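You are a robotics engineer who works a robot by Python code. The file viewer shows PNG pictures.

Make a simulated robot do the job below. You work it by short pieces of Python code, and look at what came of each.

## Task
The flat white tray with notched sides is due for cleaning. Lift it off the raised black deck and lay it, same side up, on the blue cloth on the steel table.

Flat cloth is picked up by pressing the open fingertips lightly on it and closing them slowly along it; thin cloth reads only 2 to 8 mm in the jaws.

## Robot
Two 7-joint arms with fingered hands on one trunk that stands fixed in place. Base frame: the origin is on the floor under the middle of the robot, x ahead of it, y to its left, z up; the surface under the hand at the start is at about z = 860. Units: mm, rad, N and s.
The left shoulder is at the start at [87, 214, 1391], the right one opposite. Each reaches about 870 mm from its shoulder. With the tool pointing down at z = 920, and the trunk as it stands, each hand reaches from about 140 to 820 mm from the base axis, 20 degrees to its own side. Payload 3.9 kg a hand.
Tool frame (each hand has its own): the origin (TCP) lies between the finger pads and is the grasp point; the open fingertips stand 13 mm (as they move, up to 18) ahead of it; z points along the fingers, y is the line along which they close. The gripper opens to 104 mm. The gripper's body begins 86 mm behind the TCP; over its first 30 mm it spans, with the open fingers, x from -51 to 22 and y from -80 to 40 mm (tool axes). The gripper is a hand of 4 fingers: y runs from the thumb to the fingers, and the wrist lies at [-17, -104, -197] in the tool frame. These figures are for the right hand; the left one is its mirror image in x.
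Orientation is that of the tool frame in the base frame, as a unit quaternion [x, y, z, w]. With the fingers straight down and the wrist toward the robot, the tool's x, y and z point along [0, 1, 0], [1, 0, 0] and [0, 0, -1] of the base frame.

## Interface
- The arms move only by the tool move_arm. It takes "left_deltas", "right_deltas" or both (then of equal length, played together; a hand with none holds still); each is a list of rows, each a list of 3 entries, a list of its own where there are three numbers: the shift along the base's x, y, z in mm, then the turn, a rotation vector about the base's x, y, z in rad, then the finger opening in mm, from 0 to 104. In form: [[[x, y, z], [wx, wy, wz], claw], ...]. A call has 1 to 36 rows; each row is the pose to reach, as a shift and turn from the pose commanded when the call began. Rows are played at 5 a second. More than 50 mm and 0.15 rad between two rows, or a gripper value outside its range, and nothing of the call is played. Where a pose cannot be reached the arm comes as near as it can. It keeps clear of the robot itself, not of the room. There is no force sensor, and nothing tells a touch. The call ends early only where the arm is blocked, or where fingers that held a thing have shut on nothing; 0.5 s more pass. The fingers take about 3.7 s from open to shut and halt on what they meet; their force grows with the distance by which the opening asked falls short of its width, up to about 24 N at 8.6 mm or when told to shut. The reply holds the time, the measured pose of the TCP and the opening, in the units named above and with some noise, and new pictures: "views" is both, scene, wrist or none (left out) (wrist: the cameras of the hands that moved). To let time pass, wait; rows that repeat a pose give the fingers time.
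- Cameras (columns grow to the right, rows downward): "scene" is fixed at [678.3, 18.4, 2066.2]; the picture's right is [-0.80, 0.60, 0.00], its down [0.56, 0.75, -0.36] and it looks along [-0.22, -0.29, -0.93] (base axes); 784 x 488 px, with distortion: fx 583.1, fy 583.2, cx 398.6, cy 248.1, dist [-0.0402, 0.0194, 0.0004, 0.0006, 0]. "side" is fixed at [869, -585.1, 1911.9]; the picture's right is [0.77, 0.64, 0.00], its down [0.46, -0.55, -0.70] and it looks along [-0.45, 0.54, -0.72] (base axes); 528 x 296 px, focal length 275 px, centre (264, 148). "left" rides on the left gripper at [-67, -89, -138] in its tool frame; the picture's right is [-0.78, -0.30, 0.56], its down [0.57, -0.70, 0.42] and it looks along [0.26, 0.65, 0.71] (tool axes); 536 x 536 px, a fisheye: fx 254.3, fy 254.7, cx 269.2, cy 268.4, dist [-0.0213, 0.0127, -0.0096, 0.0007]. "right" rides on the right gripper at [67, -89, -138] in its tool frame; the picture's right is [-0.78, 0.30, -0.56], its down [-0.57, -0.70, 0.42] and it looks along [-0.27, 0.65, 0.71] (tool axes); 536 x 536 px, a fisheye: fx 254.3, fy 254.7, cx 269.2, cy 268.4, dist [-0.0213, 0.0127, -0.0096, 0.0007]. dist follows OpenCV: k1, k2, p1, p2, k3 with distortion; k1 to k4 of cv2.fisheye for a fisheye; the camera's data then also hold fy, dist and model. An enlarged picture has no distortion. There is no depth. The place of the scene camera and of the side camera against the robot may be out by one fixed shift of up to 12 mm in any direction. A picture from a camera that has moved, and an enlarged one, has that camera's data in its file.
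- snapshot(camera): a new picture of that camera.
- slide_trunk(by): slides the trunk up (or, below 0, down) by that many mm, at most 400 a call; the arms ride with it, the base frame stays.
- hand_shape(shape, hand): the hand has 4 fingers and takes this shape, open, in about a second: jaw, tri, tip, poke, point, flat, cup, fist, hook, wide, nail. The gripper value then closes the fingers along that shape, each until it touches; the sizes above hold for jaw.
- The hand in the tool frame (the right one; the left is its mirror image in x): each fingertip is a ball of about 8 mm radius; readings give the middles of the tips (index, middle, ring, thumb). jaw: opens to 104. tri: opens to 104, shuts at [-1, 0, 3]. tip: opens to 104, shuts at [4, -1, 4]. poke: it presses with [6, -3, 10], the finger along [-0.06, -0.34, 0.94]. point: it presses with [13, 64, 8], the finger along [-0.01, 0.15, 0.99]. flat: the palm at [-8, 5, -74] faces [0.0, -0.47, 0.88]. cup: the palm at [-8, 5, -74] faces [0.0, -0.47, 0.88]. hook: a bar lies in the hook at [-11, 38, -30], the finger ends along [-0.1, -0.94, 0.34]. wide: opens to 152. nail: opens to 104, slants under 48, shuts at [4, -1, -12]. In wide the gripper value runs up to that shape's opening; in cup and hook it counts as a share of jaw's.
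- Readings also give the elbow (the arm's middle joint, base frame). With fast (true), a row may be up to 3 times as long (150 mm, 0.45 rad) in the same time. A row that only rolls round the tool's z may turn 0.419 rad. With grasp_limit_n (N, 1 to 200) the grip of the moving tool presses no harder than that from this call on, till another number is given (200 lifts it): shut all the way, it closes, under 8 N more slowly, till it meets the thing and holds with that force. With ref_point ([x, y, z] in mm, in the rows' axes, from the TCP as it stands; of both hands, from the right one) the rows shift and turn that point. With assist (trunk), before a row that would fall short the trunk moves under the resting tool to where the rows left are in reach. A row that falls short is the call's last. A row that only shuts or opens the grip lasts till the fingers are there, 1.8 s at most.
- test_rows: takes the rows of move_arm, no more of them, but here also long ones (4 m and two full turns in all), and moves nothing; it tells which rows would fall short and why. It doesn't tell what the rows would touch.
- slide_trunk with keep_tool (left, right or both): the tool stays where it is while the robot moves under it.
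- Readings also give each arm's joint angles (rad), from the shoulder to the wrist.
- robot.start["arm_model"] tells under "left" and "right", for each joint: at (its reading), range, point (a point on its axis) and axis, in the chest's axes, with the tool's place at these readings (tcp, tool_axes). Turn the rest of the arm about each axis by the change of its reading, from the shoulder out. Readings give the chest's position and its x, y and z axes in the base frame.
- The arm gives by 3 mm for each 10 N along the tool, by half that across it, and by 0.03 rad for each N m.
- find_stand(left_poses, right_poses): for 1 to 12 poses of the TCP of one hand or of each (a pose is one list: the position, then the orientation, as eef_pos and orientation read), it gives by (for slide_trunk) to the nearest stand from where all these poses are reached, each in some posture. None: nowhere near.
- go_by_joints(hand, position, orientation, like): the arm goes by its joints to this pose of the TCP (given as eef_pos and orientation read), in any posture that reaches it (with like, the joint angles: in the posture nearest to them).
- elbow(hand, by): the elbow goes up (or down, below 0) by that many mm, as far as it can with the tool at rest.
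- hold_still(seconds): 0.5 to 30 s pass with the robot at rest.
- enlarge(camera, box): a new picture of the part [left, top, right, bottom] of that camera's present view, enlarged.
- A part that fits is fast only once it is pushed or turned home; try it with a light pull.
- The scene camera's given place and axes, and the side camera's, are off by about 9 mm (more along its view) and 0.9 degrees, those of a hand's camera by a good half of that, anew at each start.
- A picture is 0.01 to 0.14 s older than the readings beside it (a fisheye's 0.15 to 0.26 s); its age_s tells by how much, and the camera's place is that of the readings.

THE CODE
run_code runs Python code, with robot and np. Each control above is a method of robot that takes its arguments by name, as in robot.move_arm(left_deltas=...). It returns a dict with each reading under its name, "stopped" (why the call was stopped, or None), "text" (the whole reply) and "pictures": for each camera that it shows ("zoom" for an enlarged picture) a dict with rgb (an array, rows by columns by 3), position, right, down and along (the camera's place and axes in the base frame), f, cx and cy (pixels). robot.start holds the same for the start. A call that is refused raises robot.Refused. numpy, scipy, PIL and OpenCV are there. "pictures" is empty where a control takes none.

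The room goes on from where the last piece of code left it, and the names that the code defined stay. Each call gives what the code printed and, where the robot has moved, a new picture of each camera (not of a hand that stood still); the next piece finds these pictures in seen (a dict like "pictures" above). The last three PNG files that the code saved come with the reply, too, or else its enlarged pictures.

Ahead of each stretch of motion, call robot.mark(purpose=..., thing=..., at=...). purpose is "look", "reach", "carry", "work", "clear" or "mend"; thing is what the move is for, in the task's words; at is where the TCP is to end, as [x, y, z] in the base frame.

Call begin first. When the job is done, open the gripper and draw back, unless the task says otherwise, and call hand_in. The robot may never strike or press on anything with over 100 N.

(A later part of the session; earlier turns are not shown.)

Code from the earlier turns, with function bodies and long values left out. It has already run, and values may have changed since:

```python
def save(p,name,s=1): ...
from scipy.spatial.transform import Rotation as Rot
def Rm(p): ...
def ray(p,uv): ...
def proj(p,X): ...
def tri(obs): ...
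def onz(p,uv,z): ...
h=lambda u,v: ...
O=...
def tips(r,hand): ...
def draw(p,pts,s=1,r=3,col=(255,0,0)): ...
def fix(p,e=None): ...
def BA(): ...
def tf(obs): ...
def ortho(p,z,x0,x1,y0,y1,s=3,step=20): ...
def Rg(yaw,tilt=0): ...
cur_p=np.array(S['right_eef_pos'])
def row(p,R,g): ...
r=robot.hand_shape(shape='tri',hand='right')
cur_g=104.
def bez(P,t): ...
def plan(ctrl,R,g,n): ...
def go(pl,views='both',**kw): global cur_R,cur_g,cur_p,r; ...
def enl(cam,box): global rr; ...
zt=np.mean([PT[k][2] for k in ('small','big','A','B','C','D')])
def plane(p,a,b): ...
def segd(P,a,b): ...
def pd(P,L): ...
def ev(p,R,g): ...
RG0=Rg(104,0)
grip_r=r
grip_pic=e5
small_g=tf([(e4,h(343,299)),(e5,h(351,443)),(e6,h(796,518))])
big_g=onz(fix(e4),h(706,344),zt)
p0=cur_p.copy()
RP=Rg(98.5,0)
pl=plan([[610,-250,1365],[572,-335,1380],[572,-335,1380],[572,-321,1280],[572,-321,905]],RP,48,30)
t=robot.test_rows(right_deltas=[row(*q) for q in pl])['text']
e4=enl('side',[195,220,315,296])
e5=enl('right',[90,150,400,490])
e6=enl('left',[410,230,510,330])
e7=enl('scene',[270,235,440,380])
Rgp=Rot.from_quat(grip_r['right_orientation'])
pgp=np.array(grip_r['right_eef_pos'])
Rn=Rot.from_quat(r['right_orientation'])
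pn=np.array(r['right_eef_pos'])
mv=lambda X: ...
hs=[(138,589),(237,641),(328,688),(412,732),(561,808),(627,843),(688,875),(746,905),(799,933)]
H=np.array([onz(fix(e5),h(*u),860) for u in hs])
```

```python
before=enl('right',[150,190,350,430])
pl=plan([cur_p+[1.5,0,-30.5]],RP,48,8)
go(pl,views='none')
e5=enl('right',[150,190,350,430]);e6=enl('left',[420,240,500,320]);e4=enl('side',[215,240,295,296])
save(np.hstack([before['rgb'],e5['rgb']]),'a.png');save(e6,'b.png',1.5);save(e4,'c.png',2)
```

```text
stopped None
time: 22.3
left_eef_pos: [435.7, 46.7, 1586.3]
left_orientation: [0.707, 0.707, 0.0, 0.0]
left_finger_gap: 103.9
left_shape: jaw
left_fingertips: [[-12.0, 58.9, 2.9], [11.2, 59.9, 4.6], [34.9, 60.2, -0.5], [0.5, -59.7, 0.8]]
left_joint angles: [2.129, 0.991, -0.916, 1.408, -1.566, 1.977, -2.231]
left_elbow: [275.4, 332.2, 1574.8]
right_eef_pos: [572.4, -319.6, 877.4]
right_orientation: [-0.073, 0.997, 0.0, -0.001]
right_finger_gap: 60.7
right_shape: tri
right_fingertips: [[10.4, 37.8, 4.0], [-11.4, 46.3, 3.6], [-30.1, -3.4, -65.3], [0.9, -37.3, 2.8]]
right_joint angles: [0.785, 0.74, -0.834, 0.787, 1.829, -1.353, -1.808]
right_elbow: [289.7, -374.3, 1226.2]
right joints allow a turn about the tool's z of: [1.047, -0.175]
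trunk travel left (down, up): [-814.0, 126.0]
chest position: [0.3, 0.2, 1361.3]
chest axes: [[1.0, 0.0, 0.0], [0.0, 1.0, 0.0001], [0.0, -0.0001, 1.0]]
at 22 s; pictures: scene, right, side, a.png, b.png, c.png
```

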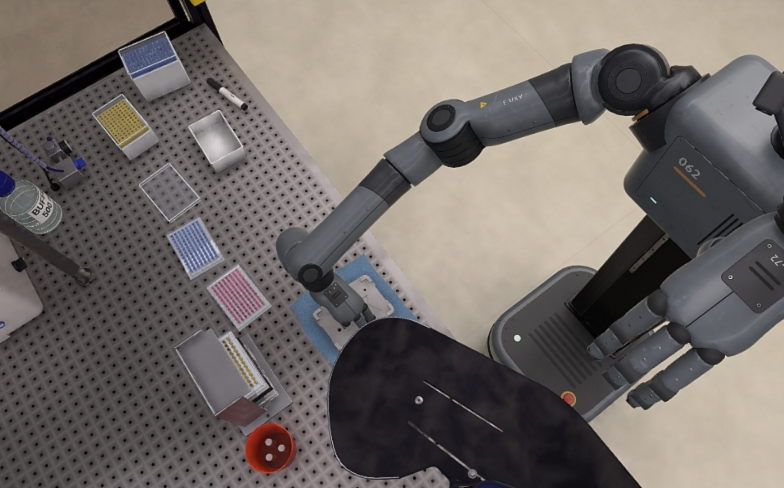

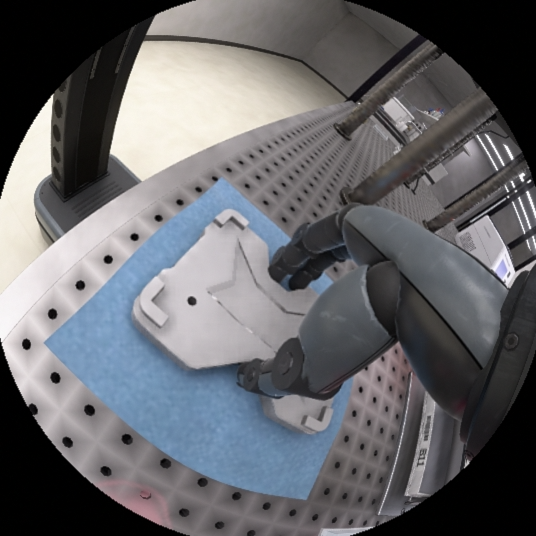

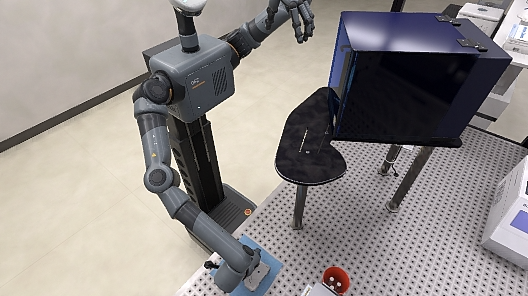

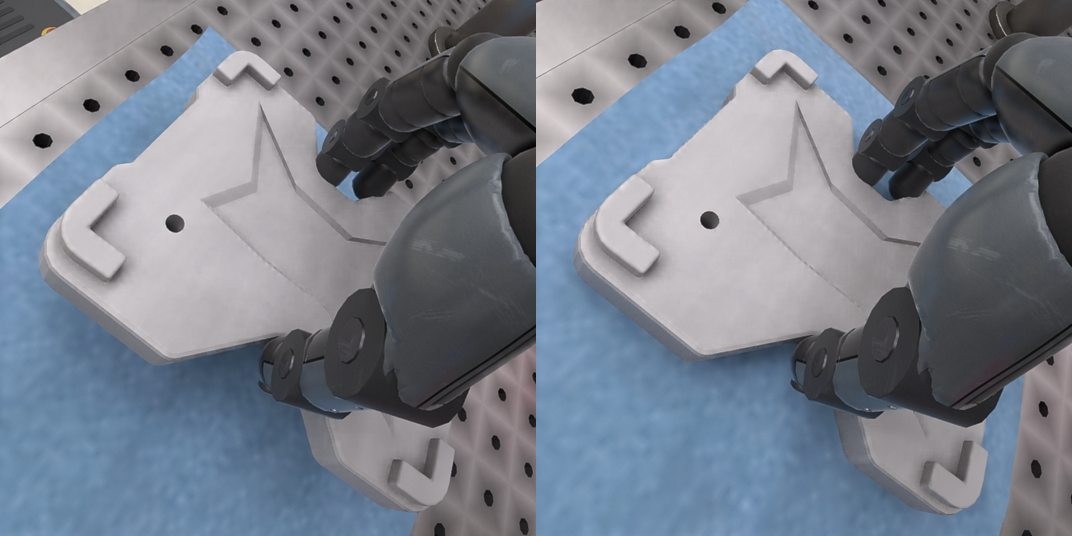

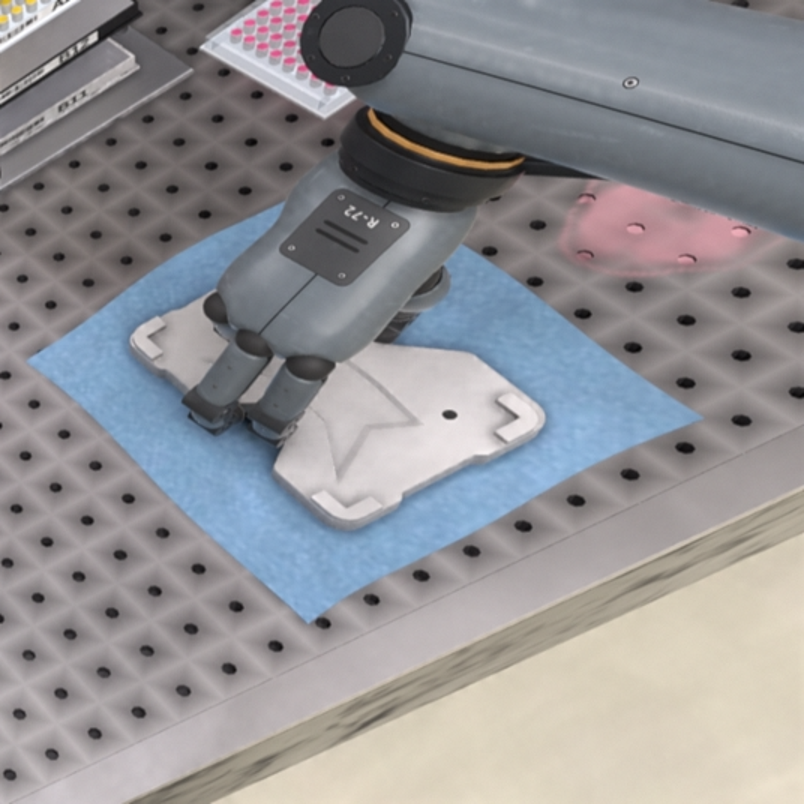

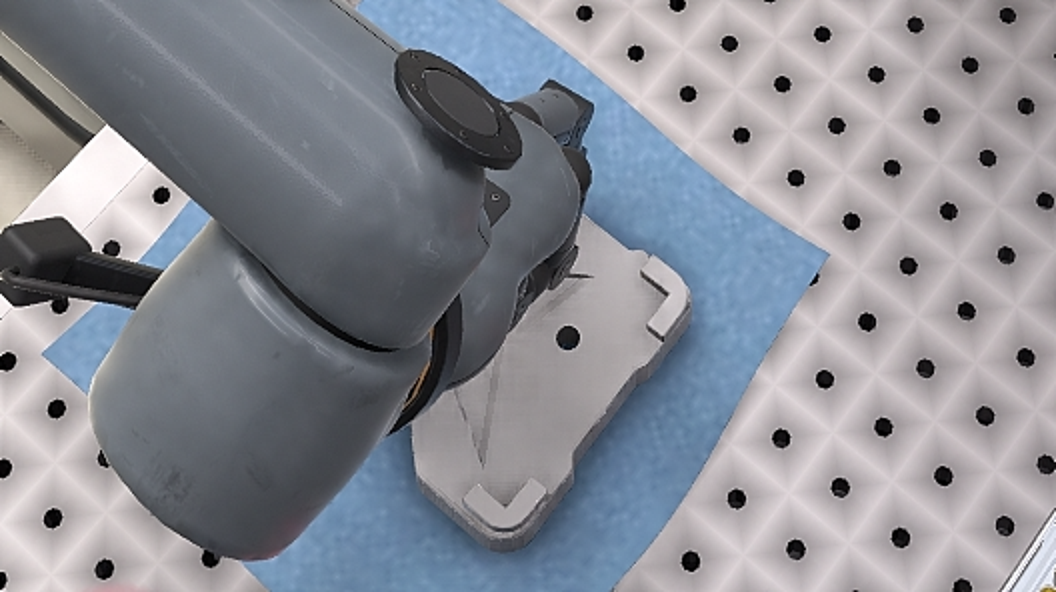

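```python
end=np.array([520,-400,1060.])
robot.mark(purpose='clear',thing='flat white tray with notched sides',at=list(end))
p0=cur_p.copy()
pl=[(p0+[0,0,dz],RP,g) for dz,g in [(0.5,56),(1.5,62),(2.5,68),(3.5,74),(4,80),(4.5,85),(5,90),(6,94)]]
sv=(cur_p,cur_g);cur_p,cur_g=pl[-1][0],94
pl+=plan([p0+[0,0,120],end],RP,94,12)
cur_p,cur_g=sv
t=robot.test_rows(right_deltas=[row(*q) for q in pl])['text'];print(t)
assert 'every row is in reach' in t
go(pl,views='none')
e6=enl('left',[420,240,500,320]);e7=enl('scene',[270,235,440,380])
save(e6,'b.png',1.5);save(e7,'c.png')
```

```text
every row is in reach
right fingertips at the last pose, as now bent (base frame): [[504.0, -363.0, 1057.0], [524.0, -352.0, 1057.0], [550.0, -399.0, 1126.0], [524.0, -437.0, 1058.0]]
stopped None
time: 27.4
left_eef_pos: [435.9, 46.6, 1586.2]
left_orientation: [0.707, 0.707, 0.0, 0.0]
left_finger_gap: 103.9
left_shape: jaw
left_fingertips: [[-12.0, 58.9, 2.9], [11.2, 59.9, 4.6], [34.9, 60.2, -0.5], [0.5, -59.7, 0.8]]
left_joint angles: [2.129, 0.993, -0.916, 1.41, -1.566, 1.977, -2.229]
left_elbow: [275.4, 332.2, 1574.8]
right_eef_pos: [518.9, -403.0, 1060.5]
right_orientation: [-0.072, 0.997, 0.0, 0.001]
right_finger_gap: 95.7
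right_shape: tri
right_fingertips: [[11.9, 54.7, 3.4], [-10.7, 54.7, 3.7], [-30.0, -6.8, -53.8], [-0.5, -55.5, 2.6]]
right_joint angles: [0.646, 1.302, -0.651, 1.396, 2.063, -1.511, -1.588]
right_elbow: [203.8, -482.4, 1318.0]
right joints allow a turn about the tool's z of: [1.222, -1.745]
trunk travel left (down, up): [-814.0, 126.0]
chest position: [0.4, 0.1, 1361.6]
chest axes: [[1.0, 0.0, -0.0001], [0.0, 1.0, 0.0001], [0.0001, -0.0001, 1.0]]
at 27 s; pictures: scene, right, side, b.png, c.png
```

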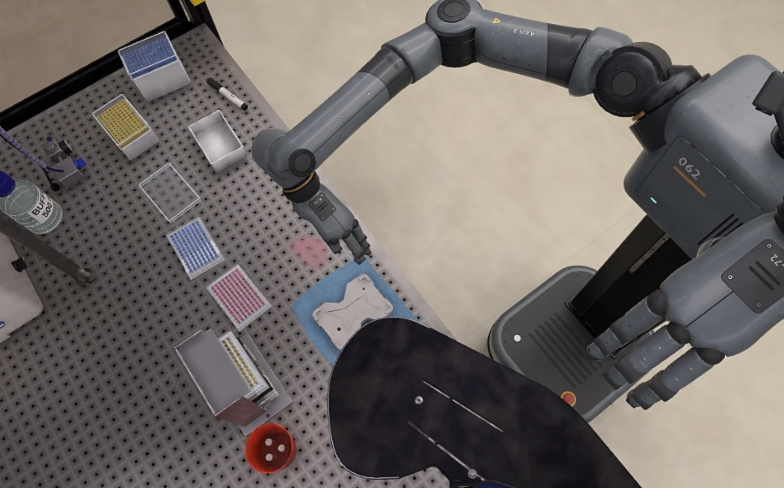

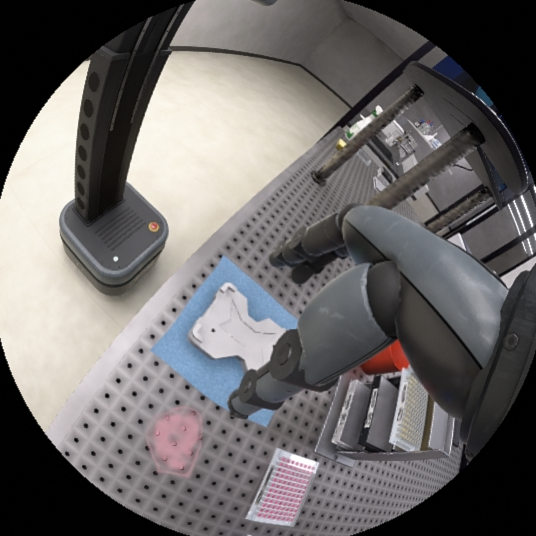

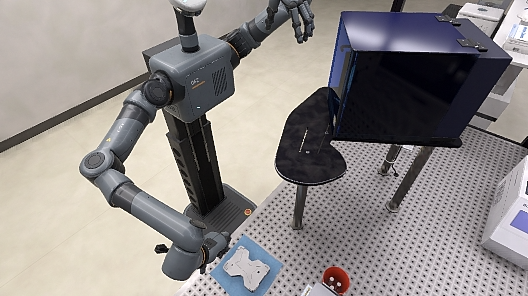

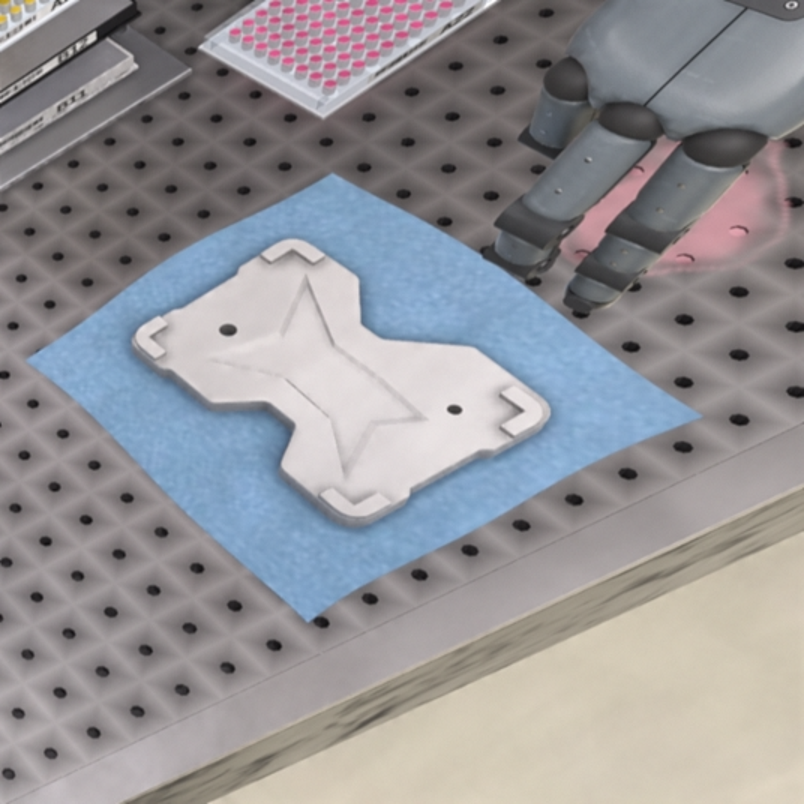

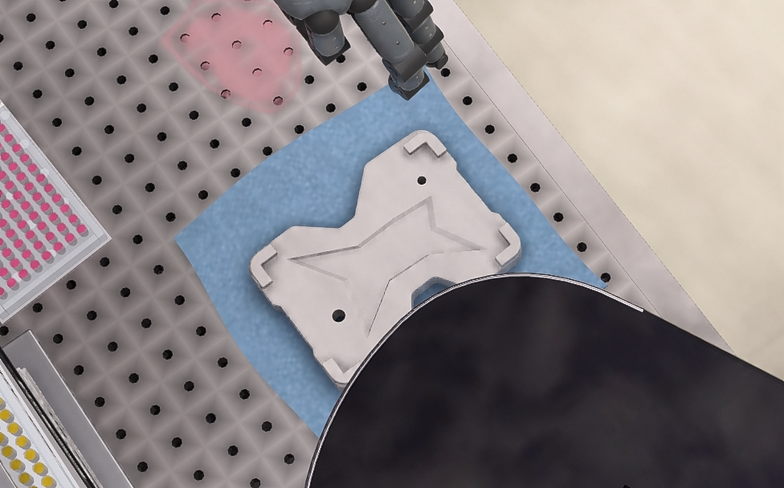

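Request:
hand_in()

```text
Handed in.
```

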